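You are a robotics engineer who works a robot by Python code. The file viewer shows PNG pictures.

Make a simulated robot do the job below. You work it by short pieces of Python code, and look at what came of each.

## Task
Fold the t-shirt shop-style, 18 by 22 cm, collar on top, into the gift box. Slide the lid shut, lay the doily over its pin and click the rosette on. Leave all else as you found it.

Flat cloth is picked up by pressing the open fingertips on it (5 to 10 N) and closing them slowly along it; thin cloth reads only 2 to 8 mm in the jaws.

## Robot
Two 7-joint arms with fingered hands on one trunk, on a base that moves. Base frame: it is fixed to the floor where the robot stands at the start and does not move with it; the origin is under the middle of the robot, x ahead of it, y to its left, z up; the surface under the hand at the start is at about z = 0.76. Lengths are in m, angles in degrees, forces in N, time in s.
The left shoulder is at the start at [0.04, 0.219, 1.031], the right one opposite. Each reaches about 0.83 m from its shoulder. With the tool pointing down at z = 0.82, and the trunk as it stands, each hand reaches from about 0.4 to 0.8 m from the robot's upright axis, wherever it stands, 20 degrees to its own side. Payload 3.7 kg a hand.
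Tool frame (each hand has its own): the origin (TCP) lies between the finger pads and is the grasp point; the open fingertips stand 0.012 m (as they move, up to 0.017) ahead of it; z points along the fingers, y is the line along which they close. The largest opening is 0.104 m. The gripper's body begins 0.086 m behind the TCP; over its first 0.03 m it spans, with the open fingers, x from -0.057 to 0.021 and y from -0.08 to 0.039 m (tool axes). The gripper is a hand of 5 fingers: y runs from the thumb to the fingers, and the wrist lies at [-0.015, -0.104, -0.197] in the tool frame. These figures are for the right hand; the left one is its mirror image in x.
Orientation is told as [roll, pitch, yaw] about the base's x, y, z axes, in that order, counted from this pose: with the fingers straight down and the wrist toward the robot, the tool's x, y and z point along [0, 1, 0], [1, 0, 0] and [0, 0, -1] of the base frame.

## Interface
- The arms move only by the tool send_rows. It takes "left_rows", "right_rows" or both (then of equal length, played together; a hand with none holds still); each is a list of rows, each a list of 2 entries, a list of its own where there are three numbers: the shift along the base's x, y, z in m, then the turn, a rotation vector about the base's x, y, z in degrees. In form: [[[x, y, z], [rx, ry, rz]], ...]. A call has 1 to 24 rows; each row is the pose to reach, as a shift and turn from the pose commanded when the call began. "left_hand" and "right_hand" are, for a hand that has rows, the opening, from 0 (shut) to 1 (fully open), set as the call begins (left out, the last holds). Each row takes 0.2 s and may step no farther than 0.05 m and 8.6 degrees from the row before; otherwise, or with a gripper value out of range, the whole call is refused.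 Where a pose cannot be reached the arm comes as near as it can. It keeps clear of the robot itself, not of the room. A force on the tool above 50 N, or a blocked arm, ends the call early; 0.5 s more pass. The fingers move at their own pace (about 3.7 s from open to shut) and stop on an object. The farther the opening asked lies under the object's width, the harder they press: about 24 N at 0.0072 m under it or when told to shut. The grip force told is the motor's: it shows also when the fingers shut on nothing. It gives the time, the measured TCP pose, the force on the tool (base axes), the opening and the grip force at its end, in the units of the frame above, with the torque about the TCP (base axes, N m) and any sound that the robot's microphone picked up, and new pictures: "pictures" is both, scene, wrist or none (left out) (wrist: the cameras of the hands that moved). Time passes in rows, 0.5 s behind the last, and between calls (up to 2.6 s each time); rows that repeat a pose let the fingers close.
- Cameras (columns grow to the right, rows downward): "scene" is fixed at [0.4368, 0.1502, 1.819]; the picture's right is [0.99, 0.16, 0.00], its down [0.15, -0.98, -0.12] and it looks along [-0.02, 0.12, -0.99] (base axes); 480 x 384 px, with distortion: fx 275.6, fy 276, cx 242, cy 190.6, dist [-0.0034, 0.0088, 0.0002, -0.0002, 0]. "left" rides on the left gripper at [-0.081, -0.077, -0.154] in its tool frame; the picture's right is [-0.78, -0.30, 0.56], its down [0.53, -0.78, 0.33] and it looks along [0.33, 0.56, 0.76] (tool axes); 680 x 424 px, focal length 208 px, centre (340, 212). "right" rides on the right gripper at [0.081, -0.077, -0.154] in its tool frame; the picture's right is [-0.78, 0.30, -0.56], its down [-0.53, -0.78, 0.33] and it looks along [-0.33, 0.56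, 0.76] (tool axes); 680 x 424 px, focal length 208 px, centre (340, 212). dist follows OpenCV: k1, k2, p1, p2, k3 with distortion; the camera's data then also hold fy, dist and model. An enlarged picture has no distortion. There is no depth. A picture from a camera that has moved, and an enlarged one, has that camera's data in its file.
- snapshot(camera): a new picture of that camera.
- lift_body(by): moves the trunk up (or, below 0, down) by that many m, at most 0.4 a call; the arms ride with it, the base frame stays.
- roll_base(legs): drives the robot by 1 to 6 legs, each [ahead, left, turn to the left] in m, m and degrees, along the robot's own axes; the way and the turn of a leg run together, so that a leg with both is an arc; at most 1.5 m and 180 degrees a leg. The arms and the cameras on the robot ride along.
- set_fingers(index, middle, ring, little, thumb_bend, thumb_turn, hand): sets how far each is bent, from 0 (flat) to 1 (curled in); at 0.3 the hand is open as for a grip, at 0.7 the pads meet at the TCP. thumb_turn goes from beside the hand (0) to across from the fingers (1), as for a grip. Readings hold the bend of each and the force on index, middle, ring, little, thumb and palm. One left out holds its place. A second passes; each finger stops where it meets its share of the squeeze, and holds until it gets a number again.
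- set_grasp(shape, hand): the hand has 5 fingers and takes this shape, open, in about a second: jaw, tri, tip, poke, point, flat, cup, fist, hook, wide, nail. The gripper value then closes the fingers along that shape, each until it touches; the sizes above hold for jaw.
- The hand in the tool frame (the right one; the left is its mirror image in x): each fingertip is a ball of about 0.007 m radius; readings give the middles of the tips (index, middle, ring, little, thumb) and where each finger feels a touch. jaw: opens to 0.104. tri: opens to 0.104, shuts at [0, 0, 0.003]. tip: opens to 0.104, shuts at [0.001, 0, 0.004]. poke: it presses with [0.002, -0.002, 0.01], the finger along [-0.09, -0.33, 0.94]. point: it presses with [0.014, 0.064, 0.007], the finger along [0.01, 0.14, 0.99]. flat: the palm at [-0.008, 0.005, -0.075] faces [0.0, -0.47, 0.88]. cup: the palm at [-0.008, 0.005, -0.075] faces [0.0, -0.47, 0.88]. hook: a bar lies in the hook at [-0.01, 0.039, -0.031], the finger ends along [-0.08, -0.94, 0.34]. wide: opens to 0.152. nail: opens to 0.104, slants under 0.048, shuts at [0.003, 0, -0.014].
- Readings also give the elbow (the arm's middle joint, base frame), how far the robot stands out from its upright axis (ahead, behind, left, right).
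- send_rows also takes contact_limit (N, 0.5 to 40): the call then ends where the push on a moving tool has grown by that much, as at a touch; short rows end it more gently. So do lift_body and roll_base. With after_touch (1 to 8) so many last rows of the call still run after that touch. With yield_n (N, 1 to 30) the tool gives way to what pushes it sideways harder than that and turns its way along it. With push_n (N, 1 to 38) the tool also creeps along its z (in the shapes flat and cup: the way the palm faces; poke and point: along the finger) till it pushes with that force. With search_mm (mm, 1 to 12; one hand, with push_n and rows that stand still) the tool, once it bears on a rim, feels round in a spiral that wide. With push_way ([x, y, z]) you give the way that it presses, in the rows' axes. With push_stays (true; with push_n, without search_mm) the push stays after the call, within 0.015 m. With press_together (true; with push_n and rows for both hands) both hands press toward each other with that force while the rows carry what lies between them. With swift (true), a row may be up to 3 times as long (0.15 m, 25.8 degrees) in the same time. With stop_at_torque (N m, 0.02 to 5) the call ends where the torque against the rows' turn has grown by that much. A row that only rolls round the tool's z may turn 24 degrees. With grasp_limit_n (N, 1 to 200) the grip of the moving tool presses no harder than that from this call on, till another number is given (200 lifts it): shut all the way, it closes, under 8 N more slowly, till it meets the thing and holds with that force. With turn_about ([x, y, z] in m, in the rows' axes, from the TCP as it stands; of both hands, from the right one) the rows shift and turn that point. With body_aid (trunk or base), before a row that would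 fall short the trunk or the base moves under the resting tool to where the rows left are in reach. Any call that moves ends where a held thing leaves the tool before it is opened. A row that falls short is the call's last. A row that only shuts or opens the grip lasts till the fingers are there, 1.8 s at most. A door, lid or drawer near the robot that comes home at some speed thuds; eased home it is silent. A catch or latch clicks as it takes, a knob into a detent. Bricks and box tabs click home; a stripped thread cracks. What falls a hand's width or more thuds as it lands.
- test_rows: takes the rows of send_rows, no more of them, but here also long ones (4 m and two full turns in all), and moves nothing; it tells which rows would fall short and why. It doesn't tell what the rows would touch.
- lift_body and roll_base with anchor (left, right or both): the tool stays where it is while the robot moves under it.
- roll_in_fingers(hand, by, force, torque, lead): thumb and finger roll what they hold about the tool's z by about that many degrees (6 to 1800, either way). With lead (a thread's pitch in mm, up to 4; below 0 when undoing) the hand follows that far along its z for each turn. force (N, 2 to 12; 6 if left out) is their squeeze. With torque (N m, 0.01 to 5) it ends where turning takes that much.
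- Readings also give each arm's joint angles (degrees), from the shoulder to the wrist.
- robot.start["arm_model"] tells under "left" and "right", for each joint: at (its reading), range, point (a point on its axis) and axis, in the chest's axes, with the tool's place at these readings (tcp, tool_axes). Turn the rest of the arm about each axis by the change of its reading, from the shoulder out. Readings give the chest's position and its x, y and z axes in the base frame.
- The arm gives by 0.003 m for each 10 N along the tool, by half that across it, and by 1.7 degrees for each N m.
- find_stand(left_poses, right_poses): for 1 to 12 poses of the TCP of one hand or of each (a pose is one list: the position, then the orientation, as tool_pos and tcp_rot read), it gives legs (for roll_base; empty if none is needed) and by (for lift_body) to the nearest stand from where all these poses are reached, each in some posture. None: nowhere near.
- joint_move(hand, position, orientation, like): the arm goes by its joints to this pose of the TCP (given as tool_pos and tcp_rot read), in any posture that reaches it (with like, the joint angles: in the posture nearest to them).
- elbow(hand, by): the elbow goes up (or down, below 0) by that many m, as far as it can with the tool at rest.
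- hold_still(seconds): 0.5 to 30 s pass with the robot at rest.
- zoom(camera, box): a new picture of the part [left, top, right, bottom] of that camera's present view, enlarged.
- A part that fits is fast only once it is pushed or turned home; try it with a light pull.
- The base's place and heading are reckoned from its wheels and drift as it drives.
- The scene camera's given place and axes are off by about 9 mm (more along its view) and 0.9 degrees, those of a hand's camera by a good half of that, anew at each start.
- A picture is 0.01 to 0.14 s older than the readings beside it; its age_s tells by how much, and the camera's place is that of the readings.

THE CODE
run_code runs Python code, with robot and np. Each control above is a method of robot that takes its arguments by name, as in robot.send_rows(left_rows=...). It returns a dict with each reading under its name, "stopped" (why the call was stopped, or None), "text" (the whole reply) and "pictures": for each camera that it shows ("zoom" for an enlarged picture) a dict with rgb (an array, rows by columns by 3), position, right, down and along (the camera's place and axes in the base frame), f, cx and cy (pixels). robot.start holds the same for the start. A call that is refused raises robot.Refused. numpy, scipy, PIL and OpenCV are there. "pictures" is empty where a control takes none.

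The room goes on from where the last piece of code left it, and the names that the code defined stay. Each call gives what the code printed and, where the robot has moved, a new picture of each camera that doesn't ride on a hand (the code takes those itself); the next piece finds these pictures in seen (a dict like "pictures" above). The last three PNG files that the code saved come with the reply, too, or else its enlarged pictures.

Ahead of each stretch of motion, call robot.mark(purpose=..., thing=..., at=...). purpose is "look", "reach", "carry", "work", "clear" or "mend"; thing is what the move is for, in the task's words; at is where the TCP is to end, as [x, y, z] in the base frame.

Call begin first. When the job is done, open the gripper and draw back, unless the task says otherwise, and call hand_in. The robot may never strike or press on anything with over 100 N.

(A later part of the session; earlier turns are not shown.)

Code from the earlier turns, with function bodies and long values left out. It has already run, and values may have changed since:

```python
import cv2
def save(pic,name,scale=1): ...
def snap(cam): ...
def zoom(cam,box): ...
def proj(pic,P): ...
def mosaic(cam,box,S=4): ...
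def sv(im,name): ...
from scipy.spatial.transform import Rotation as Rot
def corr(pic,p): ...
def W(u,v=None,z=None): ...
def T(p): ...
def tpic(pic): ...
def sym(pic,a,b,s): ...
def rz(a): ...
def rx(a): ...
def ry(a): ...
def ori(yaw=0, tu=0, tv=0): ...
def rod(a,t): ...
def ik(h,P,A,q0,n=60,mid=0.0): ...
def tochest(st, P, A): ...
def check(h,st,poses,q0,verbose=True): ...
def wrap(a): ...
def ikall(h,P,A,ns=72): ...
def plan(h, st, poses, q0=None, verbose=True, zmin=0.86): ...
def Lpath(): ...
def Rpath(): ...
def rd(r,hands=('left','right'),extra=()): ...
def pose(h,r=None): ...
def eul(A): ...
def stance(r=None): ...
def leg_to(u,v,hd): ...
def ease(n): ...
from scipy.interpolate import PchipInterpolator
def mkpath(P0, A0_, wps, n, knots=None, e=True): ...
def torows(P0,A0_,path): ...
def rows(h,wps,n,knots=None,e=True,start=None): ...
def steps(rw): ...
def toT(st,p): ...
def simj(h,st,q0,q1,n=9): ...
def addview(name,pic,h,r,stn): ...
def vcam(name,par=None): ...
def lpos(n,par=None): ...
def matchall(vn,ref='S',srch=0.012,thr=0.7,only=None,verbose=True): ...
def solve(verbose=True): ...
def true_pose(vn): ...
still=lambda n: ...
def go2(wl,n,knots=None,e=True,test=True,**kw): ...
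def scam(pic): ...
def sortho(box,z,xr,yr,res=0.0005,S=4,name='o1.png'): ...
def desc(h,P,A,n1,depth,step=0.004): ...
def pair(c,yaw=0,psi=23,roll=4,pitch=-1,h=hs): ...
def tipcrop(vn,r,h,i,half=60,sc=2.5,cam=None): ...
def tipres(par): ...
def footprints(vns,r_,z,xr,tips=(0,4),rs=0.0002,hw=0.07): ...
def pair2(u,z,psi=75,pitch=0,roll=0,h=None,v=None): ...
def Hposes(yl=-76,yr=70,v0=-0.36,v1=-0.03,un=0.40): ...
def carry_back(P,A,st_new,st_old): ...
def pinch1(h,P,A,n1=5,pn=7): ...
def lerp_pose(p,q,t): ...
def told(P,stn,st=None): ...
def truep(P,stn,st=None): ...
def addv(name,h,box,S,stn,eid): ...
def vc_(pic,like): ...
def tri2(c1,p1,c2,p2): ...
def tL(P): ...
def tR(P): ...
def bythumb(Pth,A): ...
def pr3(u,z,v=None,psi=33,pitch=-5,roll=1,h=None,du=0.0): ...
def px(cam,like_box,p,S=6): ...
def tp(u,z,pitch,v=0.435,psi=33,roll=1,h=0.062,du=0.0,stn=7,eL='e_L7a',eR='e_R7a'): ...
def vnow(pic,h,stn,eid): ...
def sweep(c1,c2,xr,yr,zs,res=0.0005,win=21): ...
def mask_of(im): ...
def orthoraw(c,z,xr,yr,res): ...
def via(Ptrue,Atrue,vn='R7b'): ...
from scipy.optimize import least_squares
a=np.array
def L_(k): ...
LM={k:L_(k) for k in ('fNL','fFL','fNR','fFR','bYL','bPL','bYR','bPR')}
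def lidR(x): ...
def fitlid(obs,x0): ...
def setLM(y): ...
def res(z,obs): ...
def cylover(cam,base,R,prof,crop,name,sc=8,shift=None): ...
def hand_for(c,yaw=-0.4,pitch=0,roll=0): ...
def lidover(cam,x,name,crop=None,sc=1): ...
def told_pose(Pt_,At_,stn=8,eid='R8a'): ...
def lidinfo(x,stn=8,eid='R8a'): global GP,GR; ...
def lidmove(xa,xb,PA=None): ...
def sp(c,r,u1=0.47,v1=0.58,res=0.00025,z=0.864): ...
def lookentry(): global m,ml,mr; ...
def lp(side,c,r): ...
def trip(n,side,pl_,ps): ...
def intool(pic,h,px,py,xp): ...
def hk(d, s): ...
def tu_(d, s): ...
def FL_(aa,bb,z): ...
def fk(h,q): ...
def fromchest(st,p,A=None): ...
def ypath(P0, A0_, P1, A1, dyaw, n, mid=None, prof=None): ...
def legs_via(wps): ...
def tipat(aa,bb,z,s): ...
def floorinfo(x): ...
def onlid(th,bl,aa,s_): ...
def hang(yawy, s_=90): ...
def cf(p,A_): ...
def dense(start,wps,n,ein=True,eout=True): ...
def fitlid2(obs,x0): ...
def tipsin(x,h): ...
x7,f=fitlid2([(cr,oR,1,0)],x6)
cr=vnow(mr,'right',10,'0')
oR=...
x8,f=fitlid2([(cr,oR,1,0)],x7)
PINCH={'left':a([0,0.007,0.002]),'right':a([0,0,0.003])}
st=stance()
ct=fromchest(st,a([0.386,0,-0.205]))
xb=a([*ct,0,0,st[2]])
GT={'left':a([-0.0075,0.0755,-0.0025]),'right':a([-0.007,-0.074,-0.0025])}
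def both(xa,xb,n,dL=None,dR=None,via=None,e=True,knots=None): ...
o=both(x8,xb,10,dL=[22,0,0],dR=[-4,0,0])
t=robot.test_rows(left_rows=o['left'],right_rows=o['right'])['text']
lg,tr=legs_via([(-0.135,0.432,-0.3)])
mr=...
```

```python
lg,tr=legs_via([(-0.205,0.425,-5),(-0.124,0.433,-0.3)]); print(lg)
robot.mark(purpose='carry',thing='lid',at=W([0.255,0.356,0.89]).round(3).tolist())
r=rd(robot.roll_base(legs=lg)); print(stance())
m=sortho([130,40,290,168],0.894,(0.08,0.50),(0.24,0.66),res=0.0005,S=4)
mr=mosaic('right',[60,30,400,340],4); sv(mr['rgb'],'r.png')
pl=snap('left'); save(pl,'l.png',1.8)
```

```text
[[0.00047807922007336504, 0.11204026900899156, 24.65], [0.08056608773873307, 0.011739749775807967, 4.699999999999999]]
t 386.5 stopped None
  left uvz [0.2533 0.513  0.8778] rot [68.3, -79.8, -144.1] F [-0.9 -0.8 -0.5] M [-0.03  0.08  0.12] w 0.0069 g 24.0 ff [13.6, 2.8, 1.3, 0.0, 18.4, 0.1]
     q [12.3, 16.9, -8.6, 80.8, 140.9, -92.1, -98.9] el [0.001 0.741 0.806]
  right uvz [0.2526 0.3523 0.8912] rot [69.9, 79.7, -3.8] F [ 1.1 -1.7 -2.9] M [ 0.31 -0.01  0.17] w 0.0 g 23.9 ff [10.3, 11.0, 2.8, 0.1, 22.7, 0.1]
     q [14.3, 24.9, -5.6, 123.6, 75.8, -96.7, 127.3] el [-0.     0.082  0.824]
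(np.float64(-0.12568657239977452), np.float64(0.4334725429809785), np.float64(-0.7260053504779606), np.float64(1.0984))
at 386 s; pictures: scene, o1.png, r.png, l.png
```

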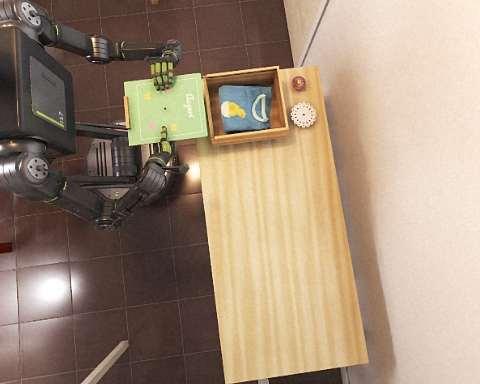

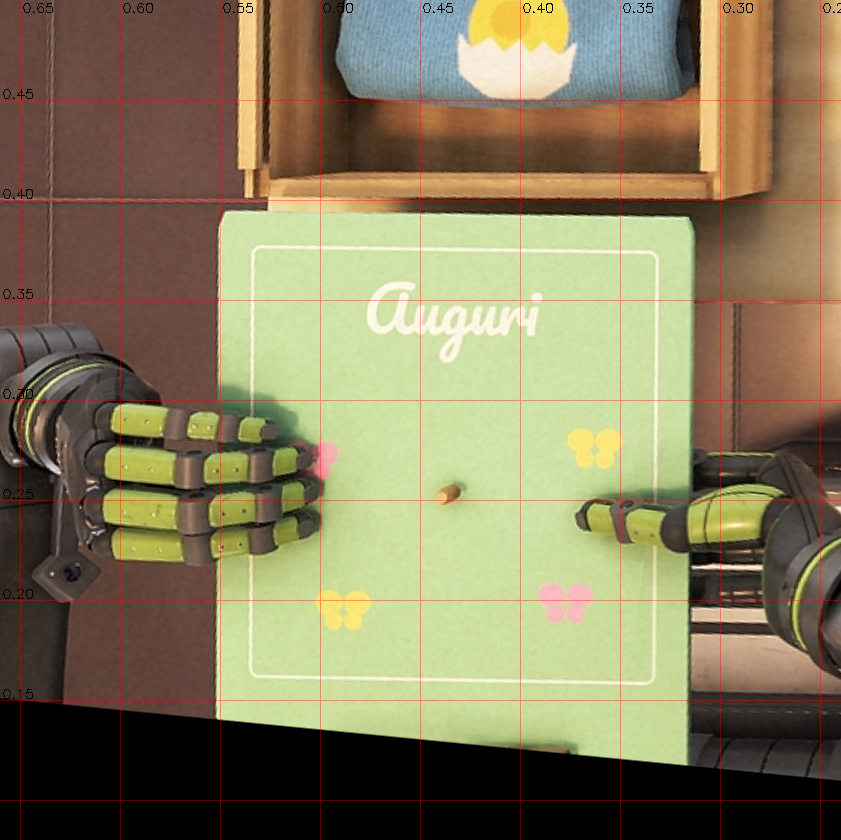

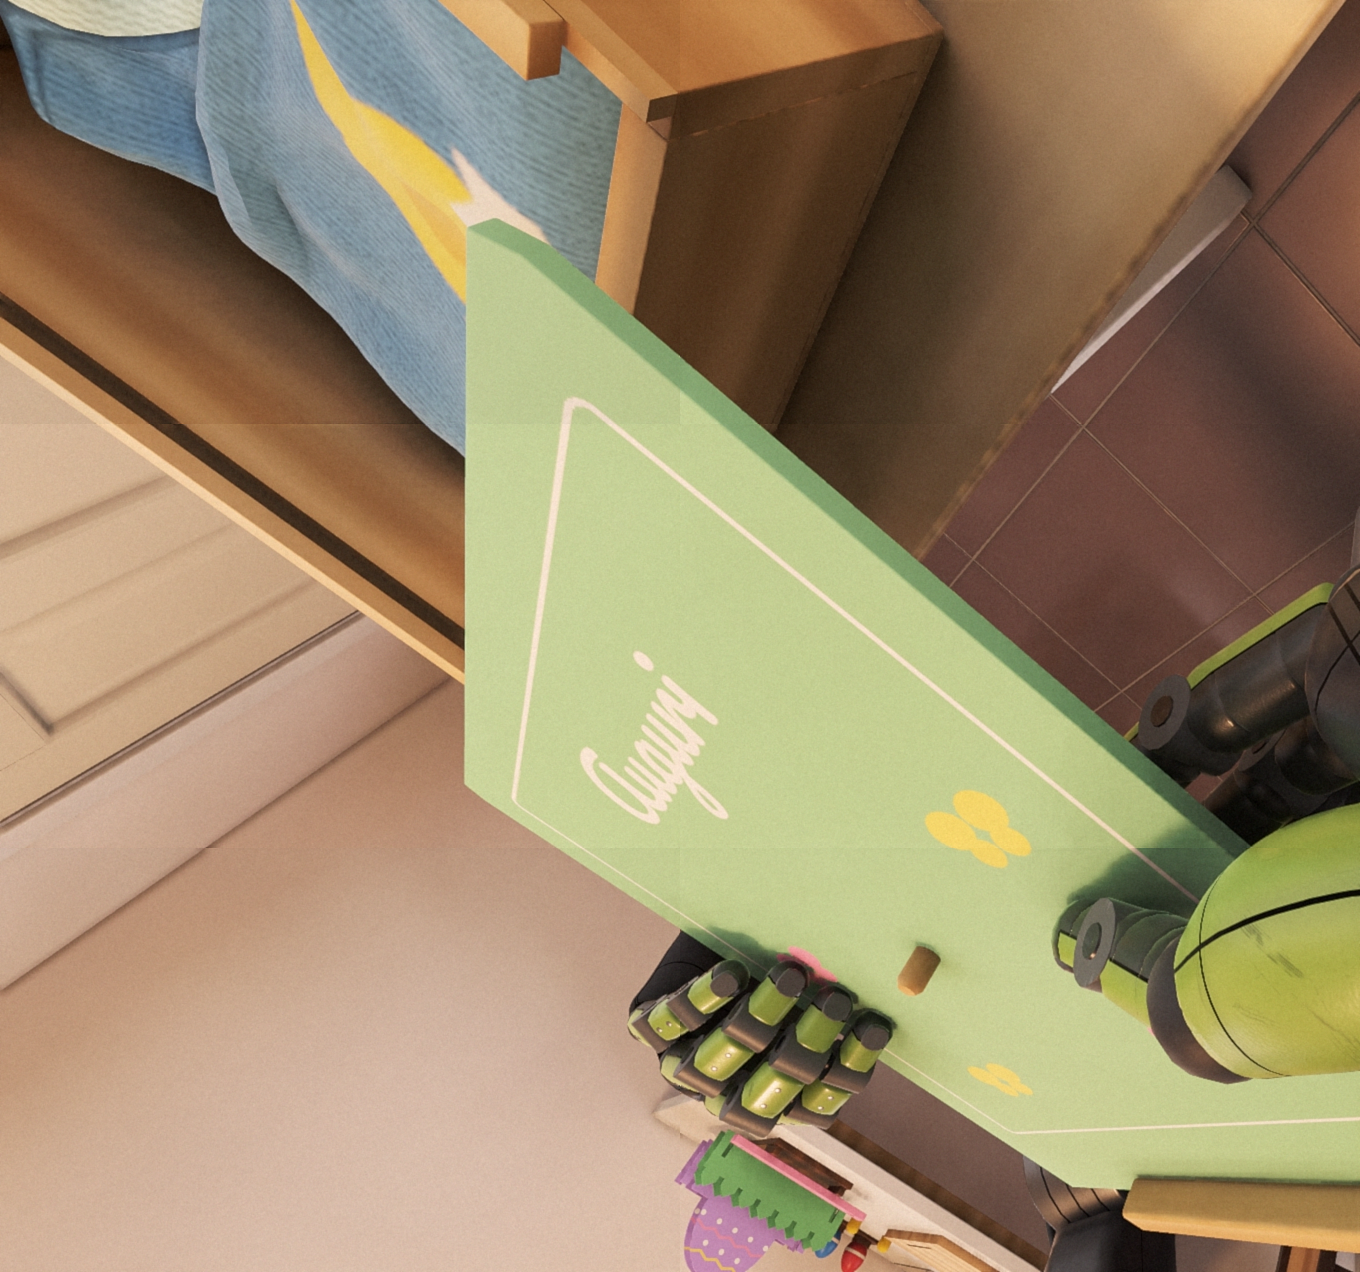

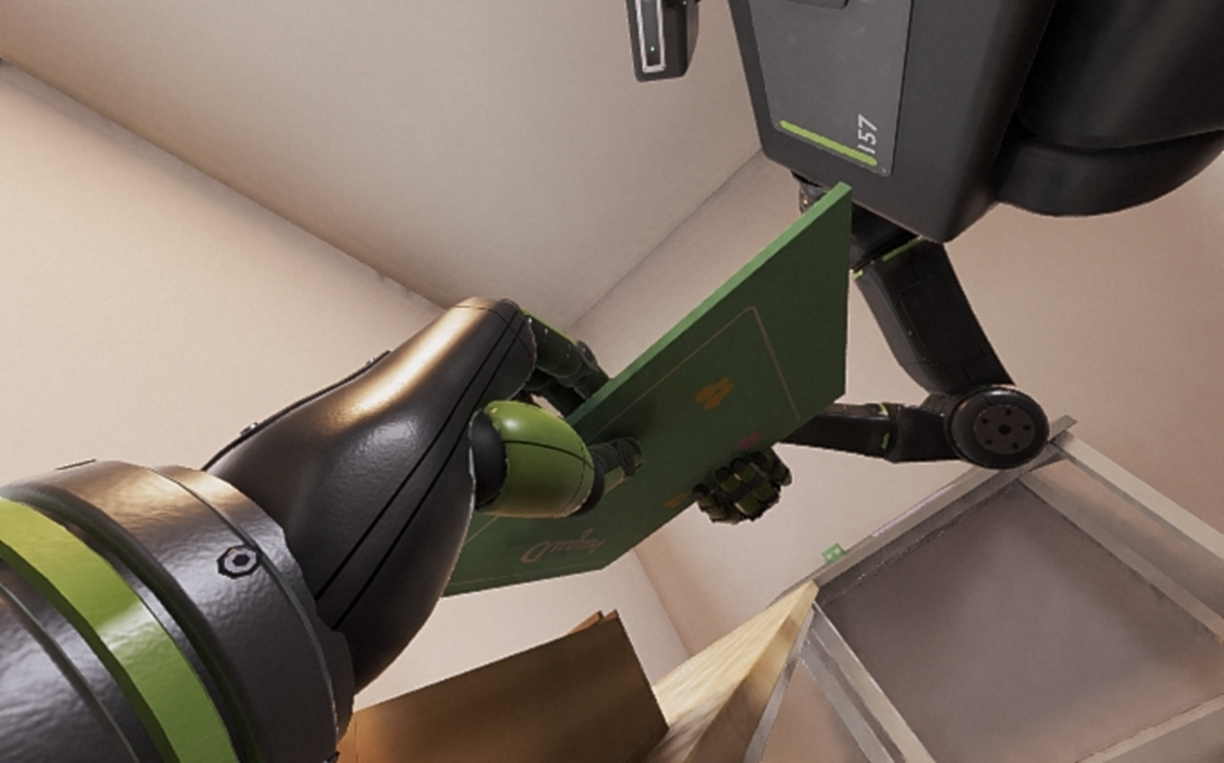

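```python
BX=dict(rRi=[0.4143,0.3200,0.863],rRib=[0.4143,0.3200,0.8565],rRo=[0.4143,0.3112,0.863],rRob=[0.4143,0.3112,0.8565],gRi=[0.3990,0.3149,0.8565],gRib=[0.3990,0.3149,0.850],gRo=[0.3990,0.3112,0.8565],wRo=[0.3990,0.320,0.850],bot=[0.3990,0.3112,0.7625],
        rLi=[0.4155,0.5502,0.863],rLib=[0.4155,0.5502,0.8565],rLo=[0.4155,0.5588,0.863],gLi=[0.4002,0.5550,0.8565],gLo=[0.4002,0.5588,0.8565],wLo=[0.4002,0.5502,0.850])
def joint(cr0,oB,oR,m,oS,x0,lines=()):
    def res(z):
        c=corr(cr0,z[6:]); x=z[:6]; R=lidR(x); o=[]
        for k,p in oB.items(): o+=list(proj(c,BX[k])-p)
        for k,p in oR.items(): o+=list(0.7*(proj(c,x[:3]+R@LM[k])-p))
        for k,p in oS.items(): o+=list(2*(proj(m,x[:3]+R@LM[k])-p))
        for (A_,B_),p in lines:
            pa,pb=proj(c,A_),proj(c,B_); d=(pb-pa)/np.linalg.norm(pb-pa); o.append(d[0]*(p[1]-pa[1])-d[1]*(p[0]-pa[0]))
        return a(o+list(z[6:9]/0.005)+list(z[9:11]/0.003)+[z[11]/0.006])
    s=least_squares(res,np.r_[x0,np.zeros(6)],x_scale=[.01]*3+[1]*3+[.01]*6); print(np.round(s.x,4)); print(np.round(s.fun,1)); x=s.x[:6]; R=lidR(x)
    print({k:np.round(x[:3]+R@LM[k],4) for k in('FL','FR','NL','NR')}); return x,corr(cr0,s.x[6:])
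cr=vnow(mr,'right',10,'0')
oB=dict(rRi=(529,78),rRib=(559,72),rRo=(530,25),rRob=(563,19),gRi=(648,121),gRib=(672,117),gRo=(651,98),wRo=(667,139),bot=(942,35))
oR=dict(FR=(469,226),FL=(465,783),fFR=(574,401),fFL=(516,800),fNL=(1013,1133),NL=(1072,1187),bYR=(982,836),bYL=(1002,1080),pin=(927,957))
so=dict(FL=(225,211),FR=(689,217),fFL=(255,248),fFR=(655,254),fNL=(252,675),fNR=(652,681),bYR=(594,448),bYL=(342,609),bPR=(565,602))
oS={k:proj(m,[0.50-r_*0.0005,0.66-c_*0.0005,0.894]) for k,(c_,r_) in so.items()}
LG=(a([0.4155,0.5502,0.850]),a([0.677,0.5488,0.850]))
x9,crc=joint(cr,oB,oR,m,oS,[0.253,0.433,0.894,0,0,-0.5],lines=[(LG,(0,294)),(LG,(463,628))])
```

```text
[ 0.2538  0.4333  0.8931 -1.2218 -1.0436 -0.8566 -0.0056  0.006  -0.0006 -0.0098  0.0162 -0.0033]
[-2.1  1.4  0.8  1.5  0.4 -0.9  1.8  0.7 -2.6 -0.7  1.8 -3.7 -1.9  1.2  1.3  1.4  2.1 -2.2 -1.3  2.5 -0.3  0.   2.6 -1.7 -0.4  1.9 -0.7  0.1  1.3  0.6 -4.5
 -1.6 -1.3  1.1  2.3 -0.2  0.5  2.3 -2.3 -2.8  0.9 -0.1 -0.3  2.8  1.5  0.7 -1.6  2.6  2.4 -0.1  0.5  0.2 -0.7 -1.1 -2.   1.2 -1.1  1.2 -0.1 -3.3  5.4 -0.5]
{'FL': array([0.3945, 0.5469, 0.8932]), 'FR': array([0.391 , 0.3156, 0.8981]), 'NL': array([0.1166, 0.554 , 0.888 ]), 'NR': array([0.113 , 0.3167, 0.8931])}
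at 386 s; pictures: none, as the robot has not moved
```

```python
robot.mark(purpose='carry',thing='lid',at=W([0.253,0.352,0.855]).round(3).tolist())
r=rd(robot.lift_body(by=-0.037)); print(stance())
def look2():
    global mr,m,zR,zL,zz
    mr=mosaic('right',[60,30,400,340],4); sv(mr['rgb'],'r.png')
    m=sortho([130,40,290,168],0.856,(0.14,0.46),(0.28,0.59),res=0.0003,S=6)
    zR=zoom('right',[140,45,253,116]); zL=zoom('right',[125,190,238,261]); sv(cv2.resize(np.vstack([zR['rgb'],zL['rgb']]),None,fx=1.5,fy=1.5,interpolation=cv2.INTER_CUBIC),'l.png')
look2()
```

```text
t 387.6 stopped None
  left uvz [0.2534 0.5129 0.8408] rot [68.2, -79.8, -143.9] F [-0.8 -0.3 -0.8] M [-0.04  0.07  0.13] w 0.0069 g 23.8 ff [13.3, 2.9, 1.3, 0.0, 18.5, 0.0]
     q [12.3, 16.8, -8.5, 80.7, 140.8, -92.2, -98.9] el [0.002 0.74  0.769]
  right uvz [0.2528 0.3522 0.8543] rot [69.9, 79.7, -3.8] F [ 1.2 -1.7 -3. ] M [ 0.31 -0.    0.18] w 0.0 g 24.2 ff [12.8, 8.7, 3.2, 0.0, 23.3, 0.2]
     q [14.2, 24.9, -5.6, 123.6, 75.8, -96.7, 127.2] el [-0.     0.082  0.787]
(np.float64(-0.12594438655402992), np.float64(0.43365566005245343), np.float64(-0.7205042297015753), np.float64(1.0618))
at 388 s; pictures: scene, r.png, o1.png, l.png
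```

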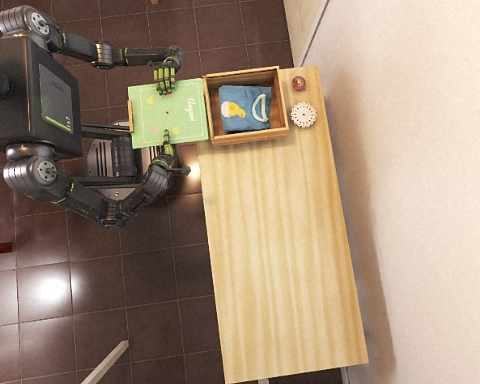

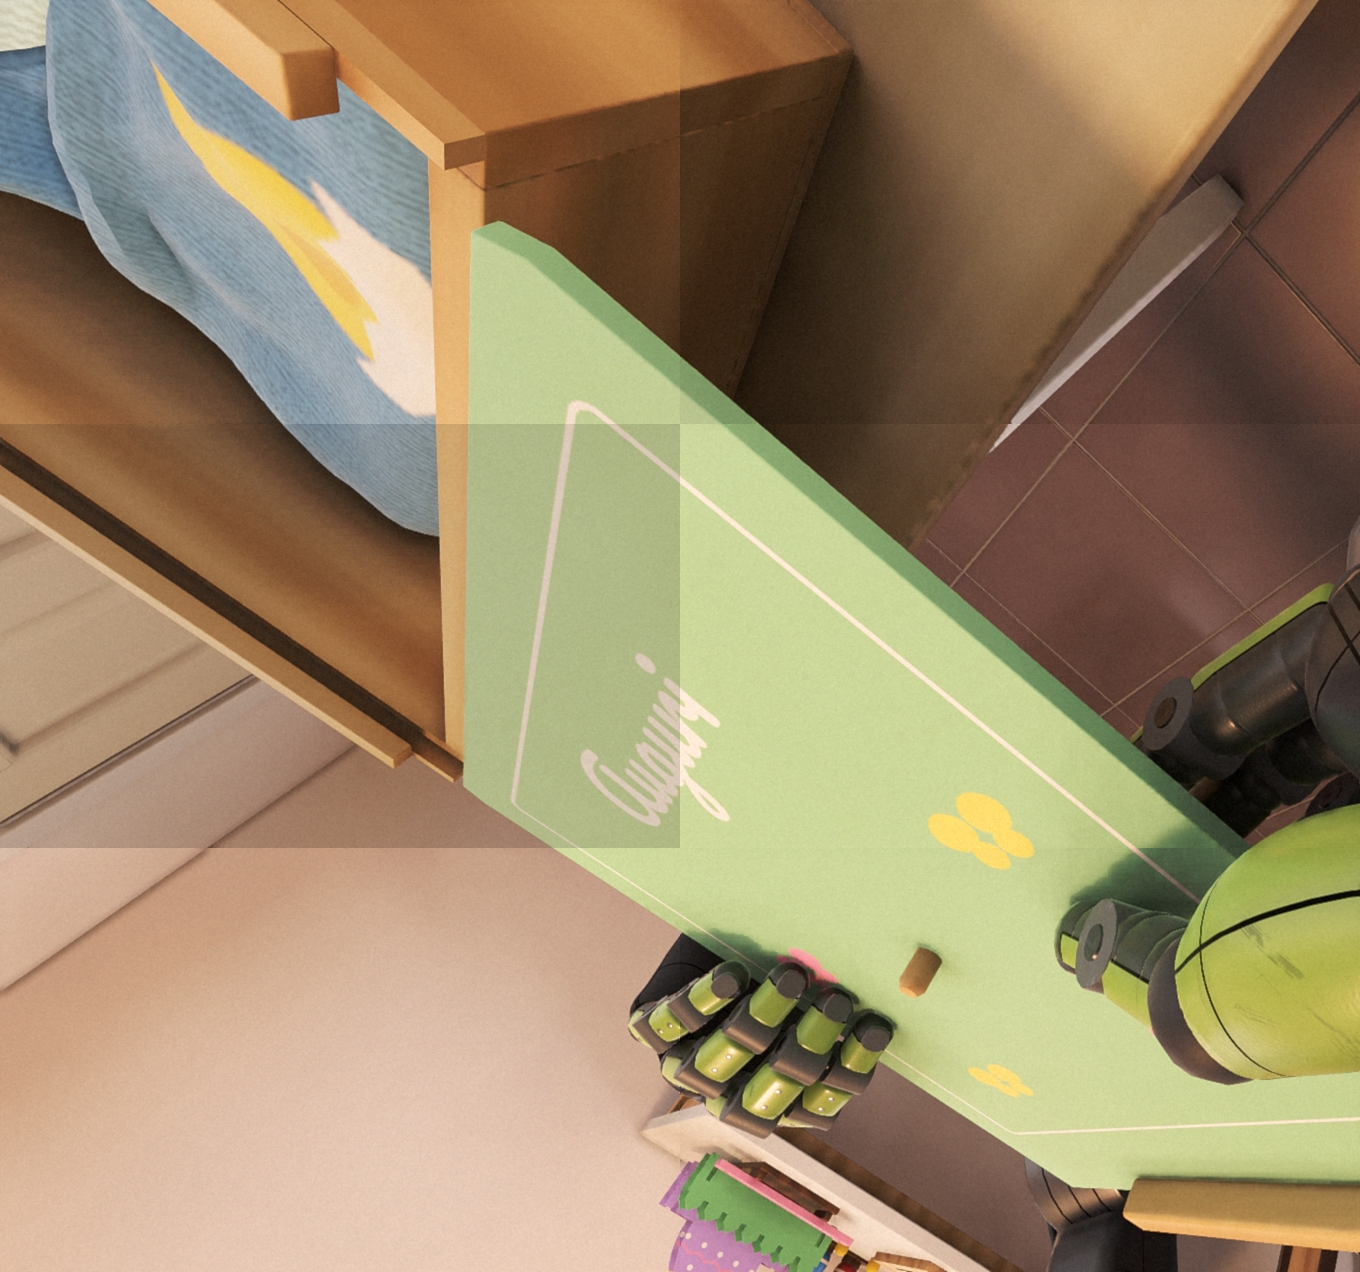

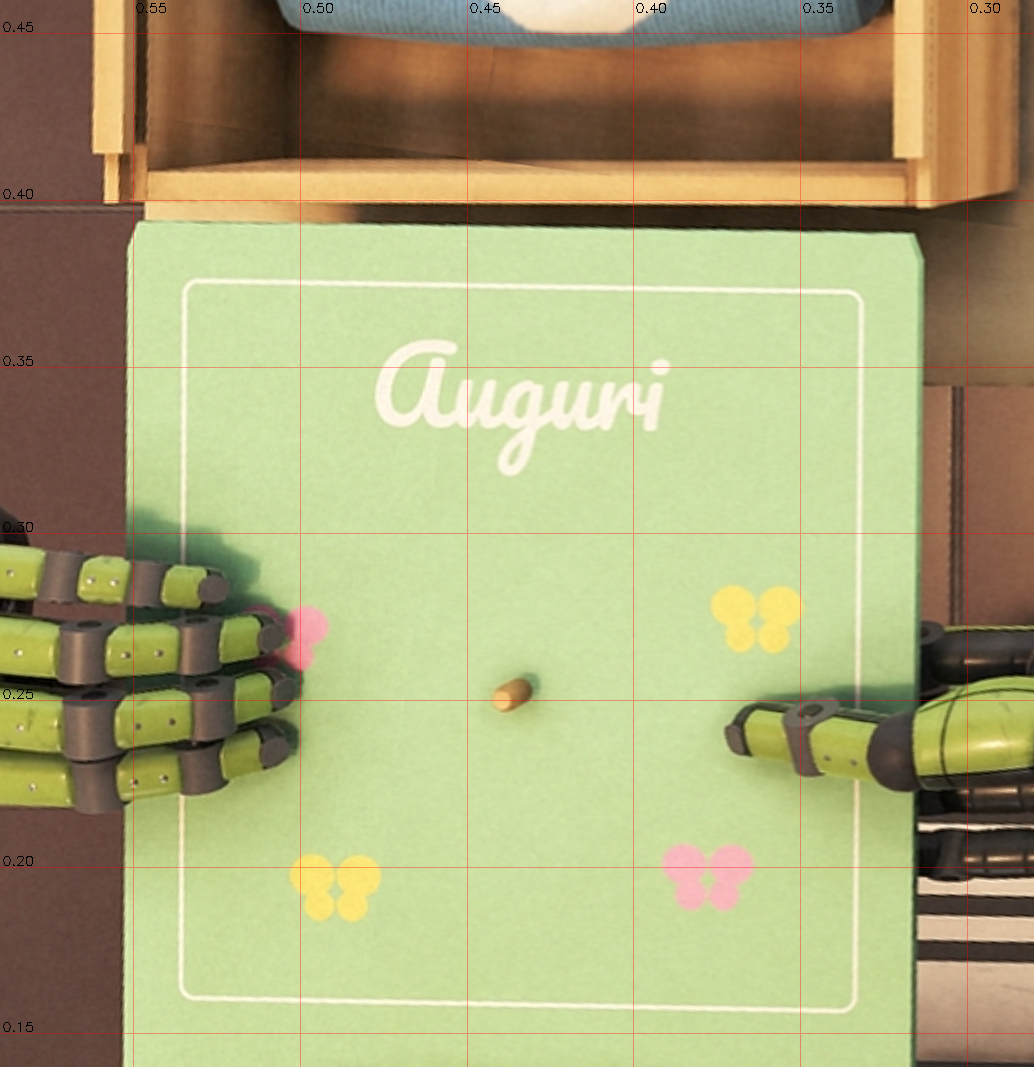

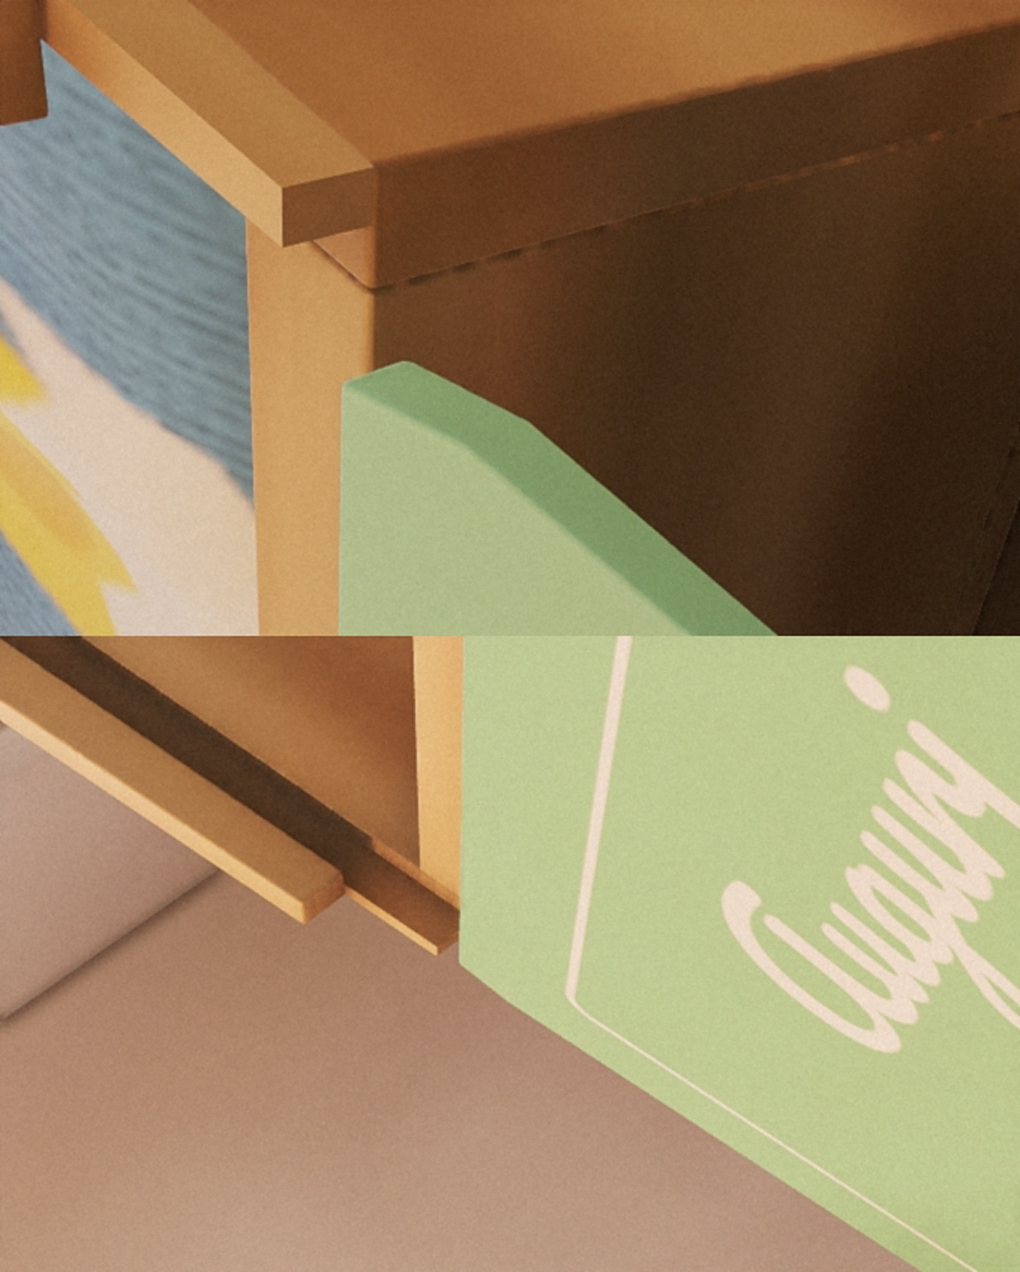

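```python
cRz=vnow(zR,'right',10,'0'); cLz=vnow(zL,'right',10,'0')
def sp2(c,r): return proj(m,[0.46-r*0.0003,0.59-c*0.0003,0.856])
def t3(n,cam,p,ps):
    o=tri2(cam,((p[0]+.5)/1.5-.5,(p[1]+.5)/1.5-.5),m,sp2(*ps)); print(n,np.round(o[0],4),round(o[1],4)); return o[0]
gRo=t3('gRo',cRz,(282,187),(930,206)); gRi=t3('gRi',cRz,(282,246),(917,206)); FR=t3('FR',cRz,(343,386),(913,234))
gLo=t3('gLo',cLz,(438,954-636),(104,202)); gLi=t3('gLi',cLz,(439,948-636),(118,202)); t3('rLo',cLz,(305,923-636),(92,153)); t3('rLi',cLz,(303,908-636),(124,153)); FL=t3('FL',cLz,(460,962-636),(138,222))
print('FR-gRi',FR-gRi,'FL-gLi',FL-gLi)
cr=vnow(mr,'right',10,'0')
oB=dict(rRi=(290,120),rRib=(339,111),rRo=(283,55),rRob=(334,46),gRi=(444,169),gRo=(444,142),wRo=(485,188),bot=(853,53),rLi=(393,759),rLo=(394,766),gLo=(454,780))
oR=dict(FR=(471,232),FL=(464,785),fFR=(578,405),fFL=(515,803),fNL=(1015,1134),NL=(1074,1187),bYR=(985,838),bYL=(1002,1080),pin=(929,958))
so=dict(FL=(138,222),FR=(913,234),fFL=(188,285),fFR=(858,296),fNL=(185,994),fNR=(851,1007),bYR=(757,624),bYL=(336,892),bPR=(708,880))
oS={k:sp2(*p) for k,p in so.items()}
x10,crc=joint(cr,oB,oR,m,oS,x9-[0,0,0.037,0,0,0],lines=[(LG,(0,437))])
```

```text
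gRo [0.4009 0.3058 0.8632] 0.0073
gRi [0.4009 0.3097 0.8631] 0.0073
FR [0.3928 0.31   0.8673] 0.0065
gLo [0.403  0.5545 0.8611] 0.0068
gLi [0.4027 0.5503 0.8613] 0.0063
rLo [0.4179 0.5539 0.8684] 0.0068
rLi [0.4174 0.5444 0.8689] 0.0057
FL [0.3972 0.5433 0.8631] 0.0069
FR-gRi [-0.0081  0.0003  0.0042] FL-gLi [-0.0055 -0.007   0.0018]
[ 0.2523  0.4329  0.8572 -0.9166 -1.4752 -1.0034 -0.0068  0.0051 -0.0005 -0.0053  0.0138 -0.004 ]
[ 2.2 -0.3  1.9 -0.  -1.3 -0.7 -0.4  1.5 -0.5 -1.6 -1.   0.9 -0.7  0.2  0.5 -2.2 -0.8 -1.8 -0.3  0.5 -1.5  1.3 -0.9  2.4  0.3  0.8  1.8 -0.7  0.4  2.  -0.7
 -0.4  1.3  0.4 -4.1 -0.8  0.2  1.6  2.8  0.5 -0.6  2.6 -4.  -2.   1.1 -0.6 -1.1  4.2 -1.7 -0.1 -3.4  5.7  7.2 -1.8  4.4 -2.1  2.3 -2.7 -2.3 -1.4  1.  -0.1
 -1.8  4.6 -0.7]
{'FL': array([0.3933, 0.5462, 0.8589]), 'FR': array([0.3892, 0.3148, 0.8626]), 'NL': array([0.1155, 0.554 , 0.8517]), 'NR': array([0.1112, 0.3167, 0.8555])}
at 388 s; pictures: none, as the robot has not moved
```

```python
xa=a([0.2538,0.4339,0.8559,-0.7,-1.5,-0.94])
xm=a([0.2575,0.4357,0.8580,0,0.2,-0.3]); xb=a([0.2705,0.4357,0.8555,0,0.5,-0.3])
o=both(xa,xb,9,via=[xm]); t=robot.test_rows(left_rows=o['left'],right_rows=o['right'])['text']; print(t[:40])
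if 'every row is in reach' in t:
    robot.mark(purpose='work',thing='lid',at=W(o['right_end'][0]).round(3).tolist())
    r=rd(robot.send_rows(left_rows=o['left'],right_rows=o['right']))
    look2()
```

```text
every row is in reach
left fingertips at
t 389.8 stopped None
  left uvz [0.2682 0.5146 0.8416] rot [60.7, -81.2, -136.0] F [-0.2 -0.3 -0.5] M [-0.06  0.09  0.12] w 0.0067 g 24.2 ff [14.2, 3.0, 1.8, 0.0, 19.8, 0.1]
     q [14.2, 16.6, -8.5, 78.4, 140.5, -91.4, -97.4] el [0.011 0.739 0.772]
  right uvz [0.2702 0.3537 0.8531] rot [71.3, 81.7, -1.9] F [ 0.4 -2.5 -2.9] M [ 0.34 -0.05  0.22] w 0.0 g 24.0 ff [11.1, 9.1, 4.4, 0.0, 23.2, 0.1]
     q [17.4, 24.1, -6.8, 118.6, 76.8, -97.1, 126.4] el [0.015 0.085 0.791]
  > left joints allow a turn about the tool's z of: [90.0, -110.0]
  > right joints allow a turn about the tool's z of: [100.0, -270.0]
at 390 s; pictures: scene, r.png, o1.png, l.png
```

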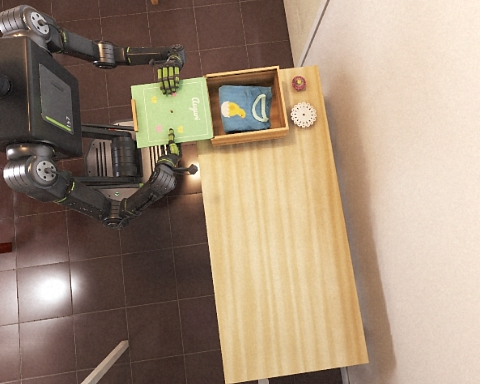

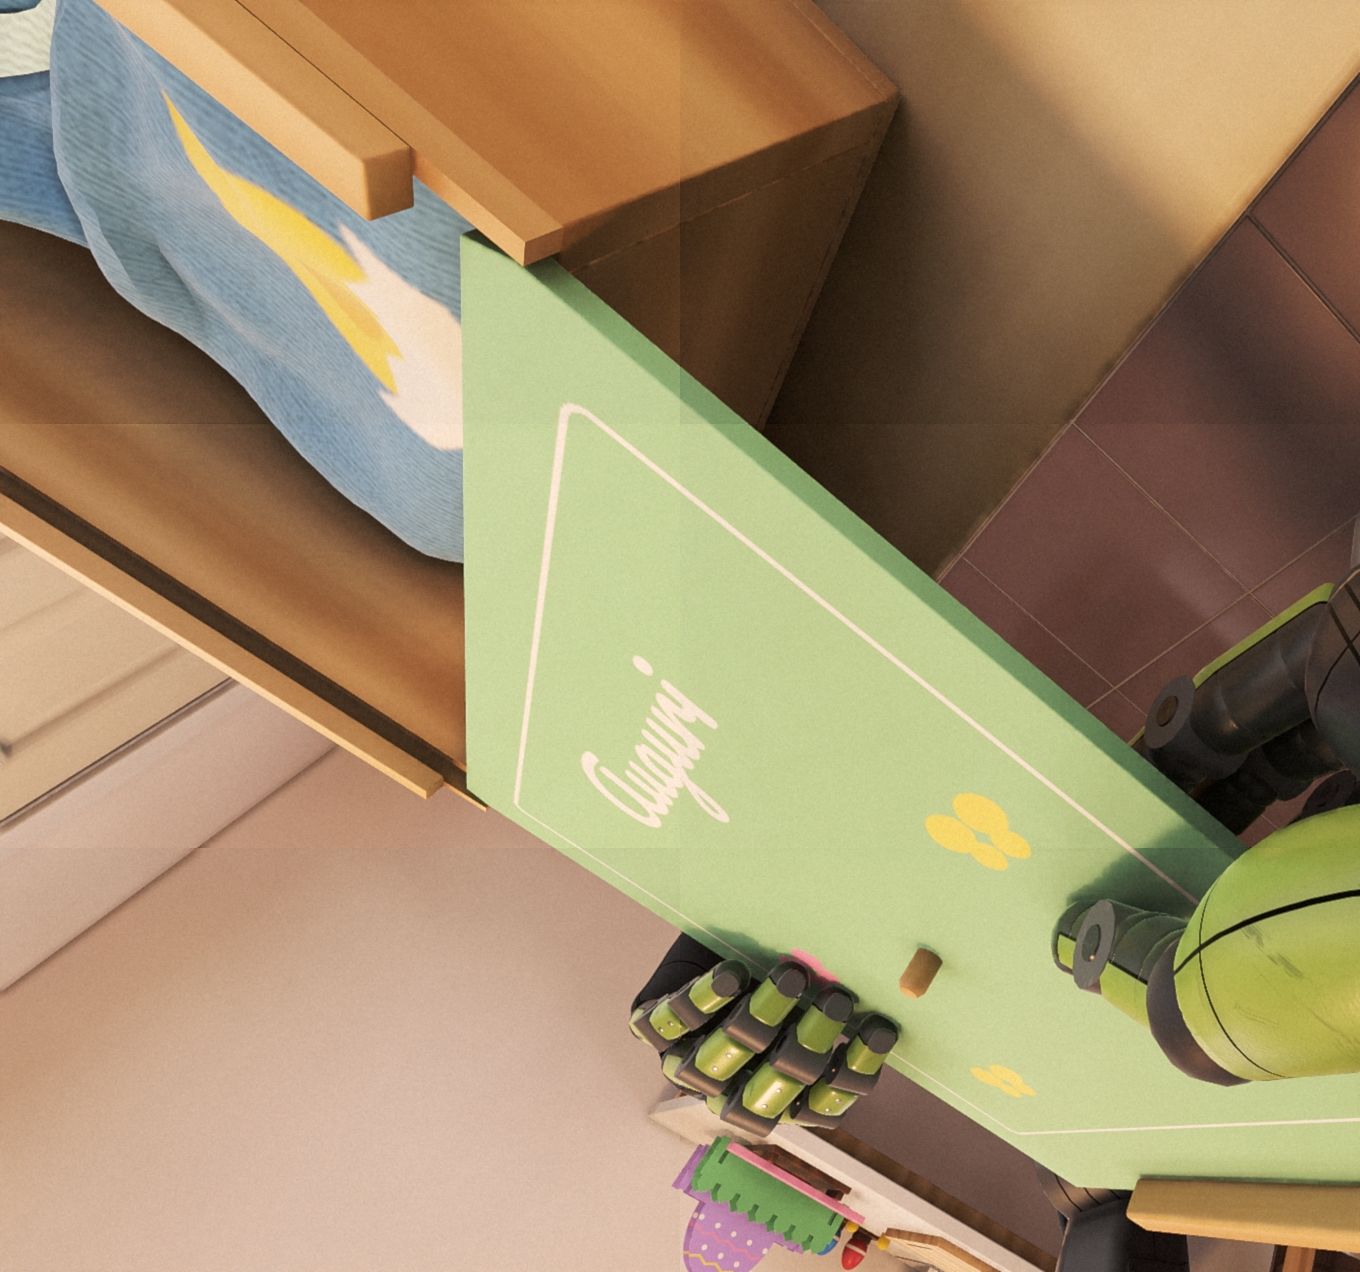

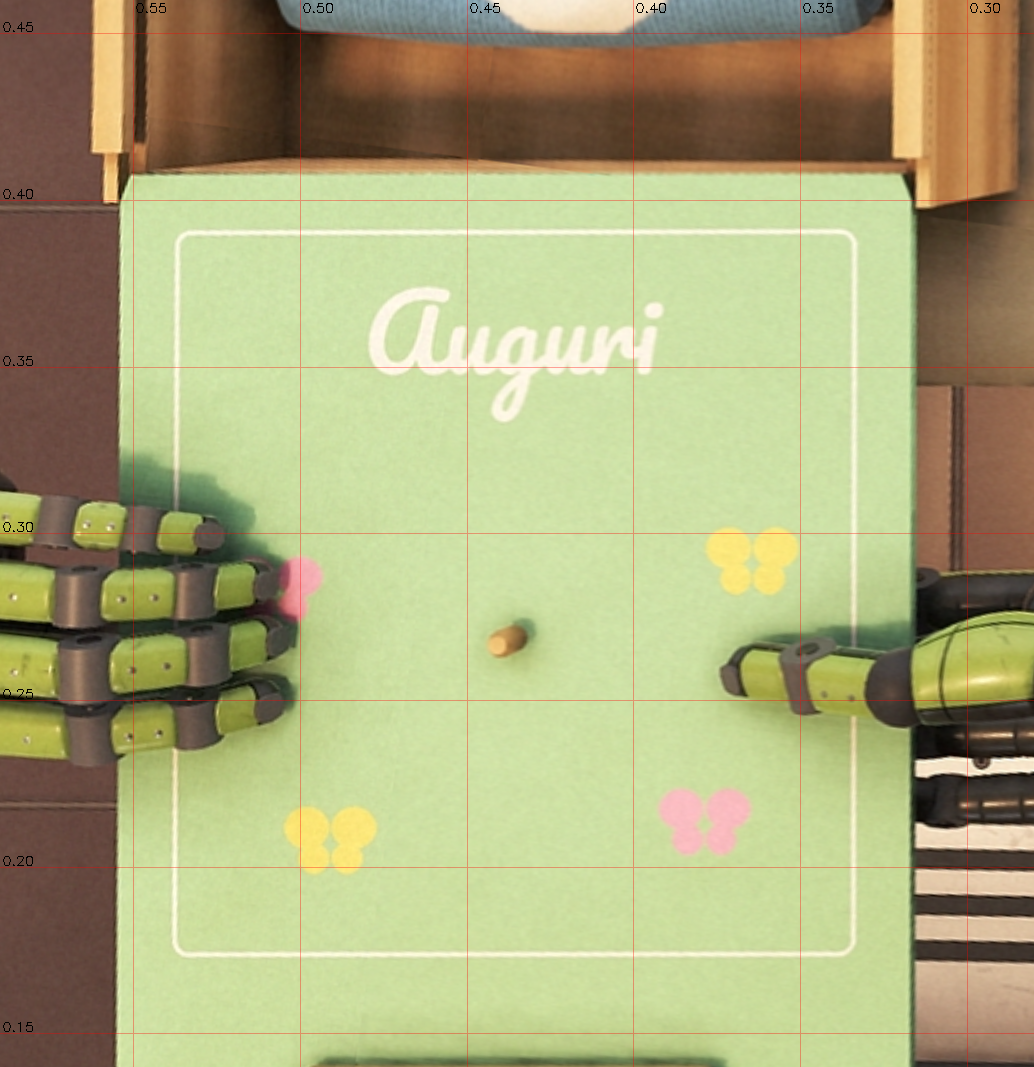

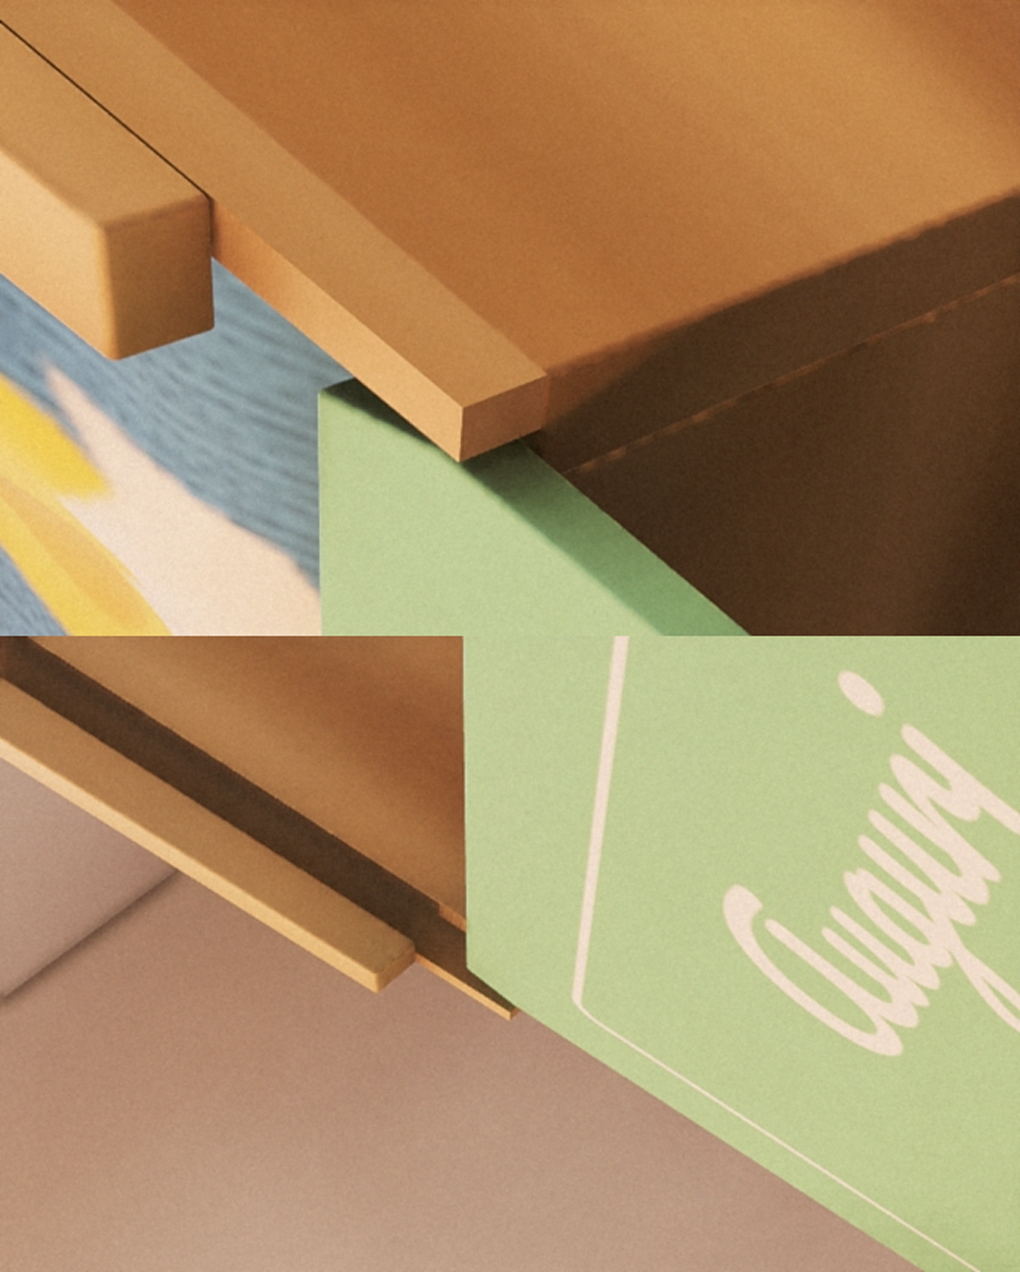

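```python
cRz=vnow(zR,'right',10,'0'); cLz=vnow(zL,'right',10,'0')
gRi=t3('gRi',cRz,(460,461),(917,206)); FR=t3('FR',cRz,(319,394),(903,175))
gLi=t3('gLi',cLz,(511,1014-636),(118,202)); FL=t3('FL',cLz,(468,967-636),(131,175))
print('FR-gRi',FR-gRi,'FL-gLi',FL-gLi)
if (FR-gRi)[2]<-0.0003 and (FL-gLi)[2]<-0.0003:
    xa=a([0.269,0.4355,0.8555,0,0.1,-0.05]); xb=a([0.357,0.4353,0.8553,0,0.0,-0.25])
    o=both(xa,xb,14); t=robot.test_rows(left_rows=o['left'],right_rows=o['right'])['text']; print(t[:40])
    if 'every row is in reach' in t:
        robot.mark(purpose='work',thing='lid',at=W(o['right_end'][0]).round(3).tolist())
        r=rd(robot.send_rows(left_rows=o['left'],right_rows=o['right'],contact_limit=3.5))
        m=sortho([150,40,310,168],0.856,(0.20,0.72),(0.24,0.66),res=0.0005,S=4)
        pr=snap('right'); save(pr,'r.png',2); pl=snap('left'); save(pl,'l.png',1.5)
```

```text
gRi [0.4016 0.3099 0.8624] 0.0082
FR [0.4107 0.314  0.8622] 0.0082
gLi [0.4032 0.5505 0.8612] 0.0072
FL [0.4114 0.5471 0.86  ] 0.0076
FR-gRi [ 0.0091  0.0042 -0.0002] FL-gLi [ 0.0082 -0.0034 -0.0013]
at 390 s; pictures: none, as the robot has not moved
```

```python
xa=a([0.269,0.4355,0.8560,-0.27,0.0,-0.05]); x1=a([0.271,0.4355,0.8550,0.1,0.25,-0.1]); x2=a([0.285,0.4355,0.8550,0.05,0.15,-0.2]); xb=a([0.357,0.4353,0.8550,0,0.0,-0.25])
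o=both(xa,xb,16,via=[x1,x2],knots=[0,0.12,0.3,1],e=False); t=robot.test_rows(left_rows=o['left'],right_rows=o['right'])['text']; print(t[:40])
if 'every row is in reach' in t:
    robot.mark(purpose='work',thing='lid',at=W(o['right_end'][0]).round(3).tolist())
    r=rd(robot.send_rows(left_rows=o['left'],right_rows=o['right'],contact_limit=3.5))
    m=sortho([150,40,310,168],0.856,(0.20,0.72),(0.24,0.66),res=0.0005,S=4)
    pr=snap('right'); save(pr,'r.png',2); pl=snap('left'); save(pl,'l.png',1.5)
```

```text
every row is in reach
left fingertips at
t 394.2 stopped None
  left uvz [0.3566 0.5153 0.8412] rot [58.9, -81.4, -134.6] F [-0.7  2.  -1.1] M [-0.08  0.1   0.13] w 0.0064 g 24.2 ff [14.1, 2.9, 2.0, 0.0, 20.4, 0.0]
     q [33.3, 12.4, -10.1, 50.3, 137.6, -100.1, -101.3] el [0.104 0.715 0.814]
  right uvz [0.3584 0.3531 0.852 ] rot [72.3, 82.1, -1.0] F [ 1.  -4.  -1.2] M [ 0.39 -0.09  0.19] w 0.0 g 24.0 ff [10.1, 8.1, 4.2, 0.2, 22.9, 0.1]
     q [30.9, 20.9, -11.4, 98.0, 75.3, -96.0, 118.9] el [0.079 0.102 0.817]
  > left joints allow a turn about the tool's z of: [30.0, -280.0]
  > right joints allow a turn about the tool's z of: [90.0, -240.0]
at 394 s; pictures: scene, o1.png, r.png, l.png
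```

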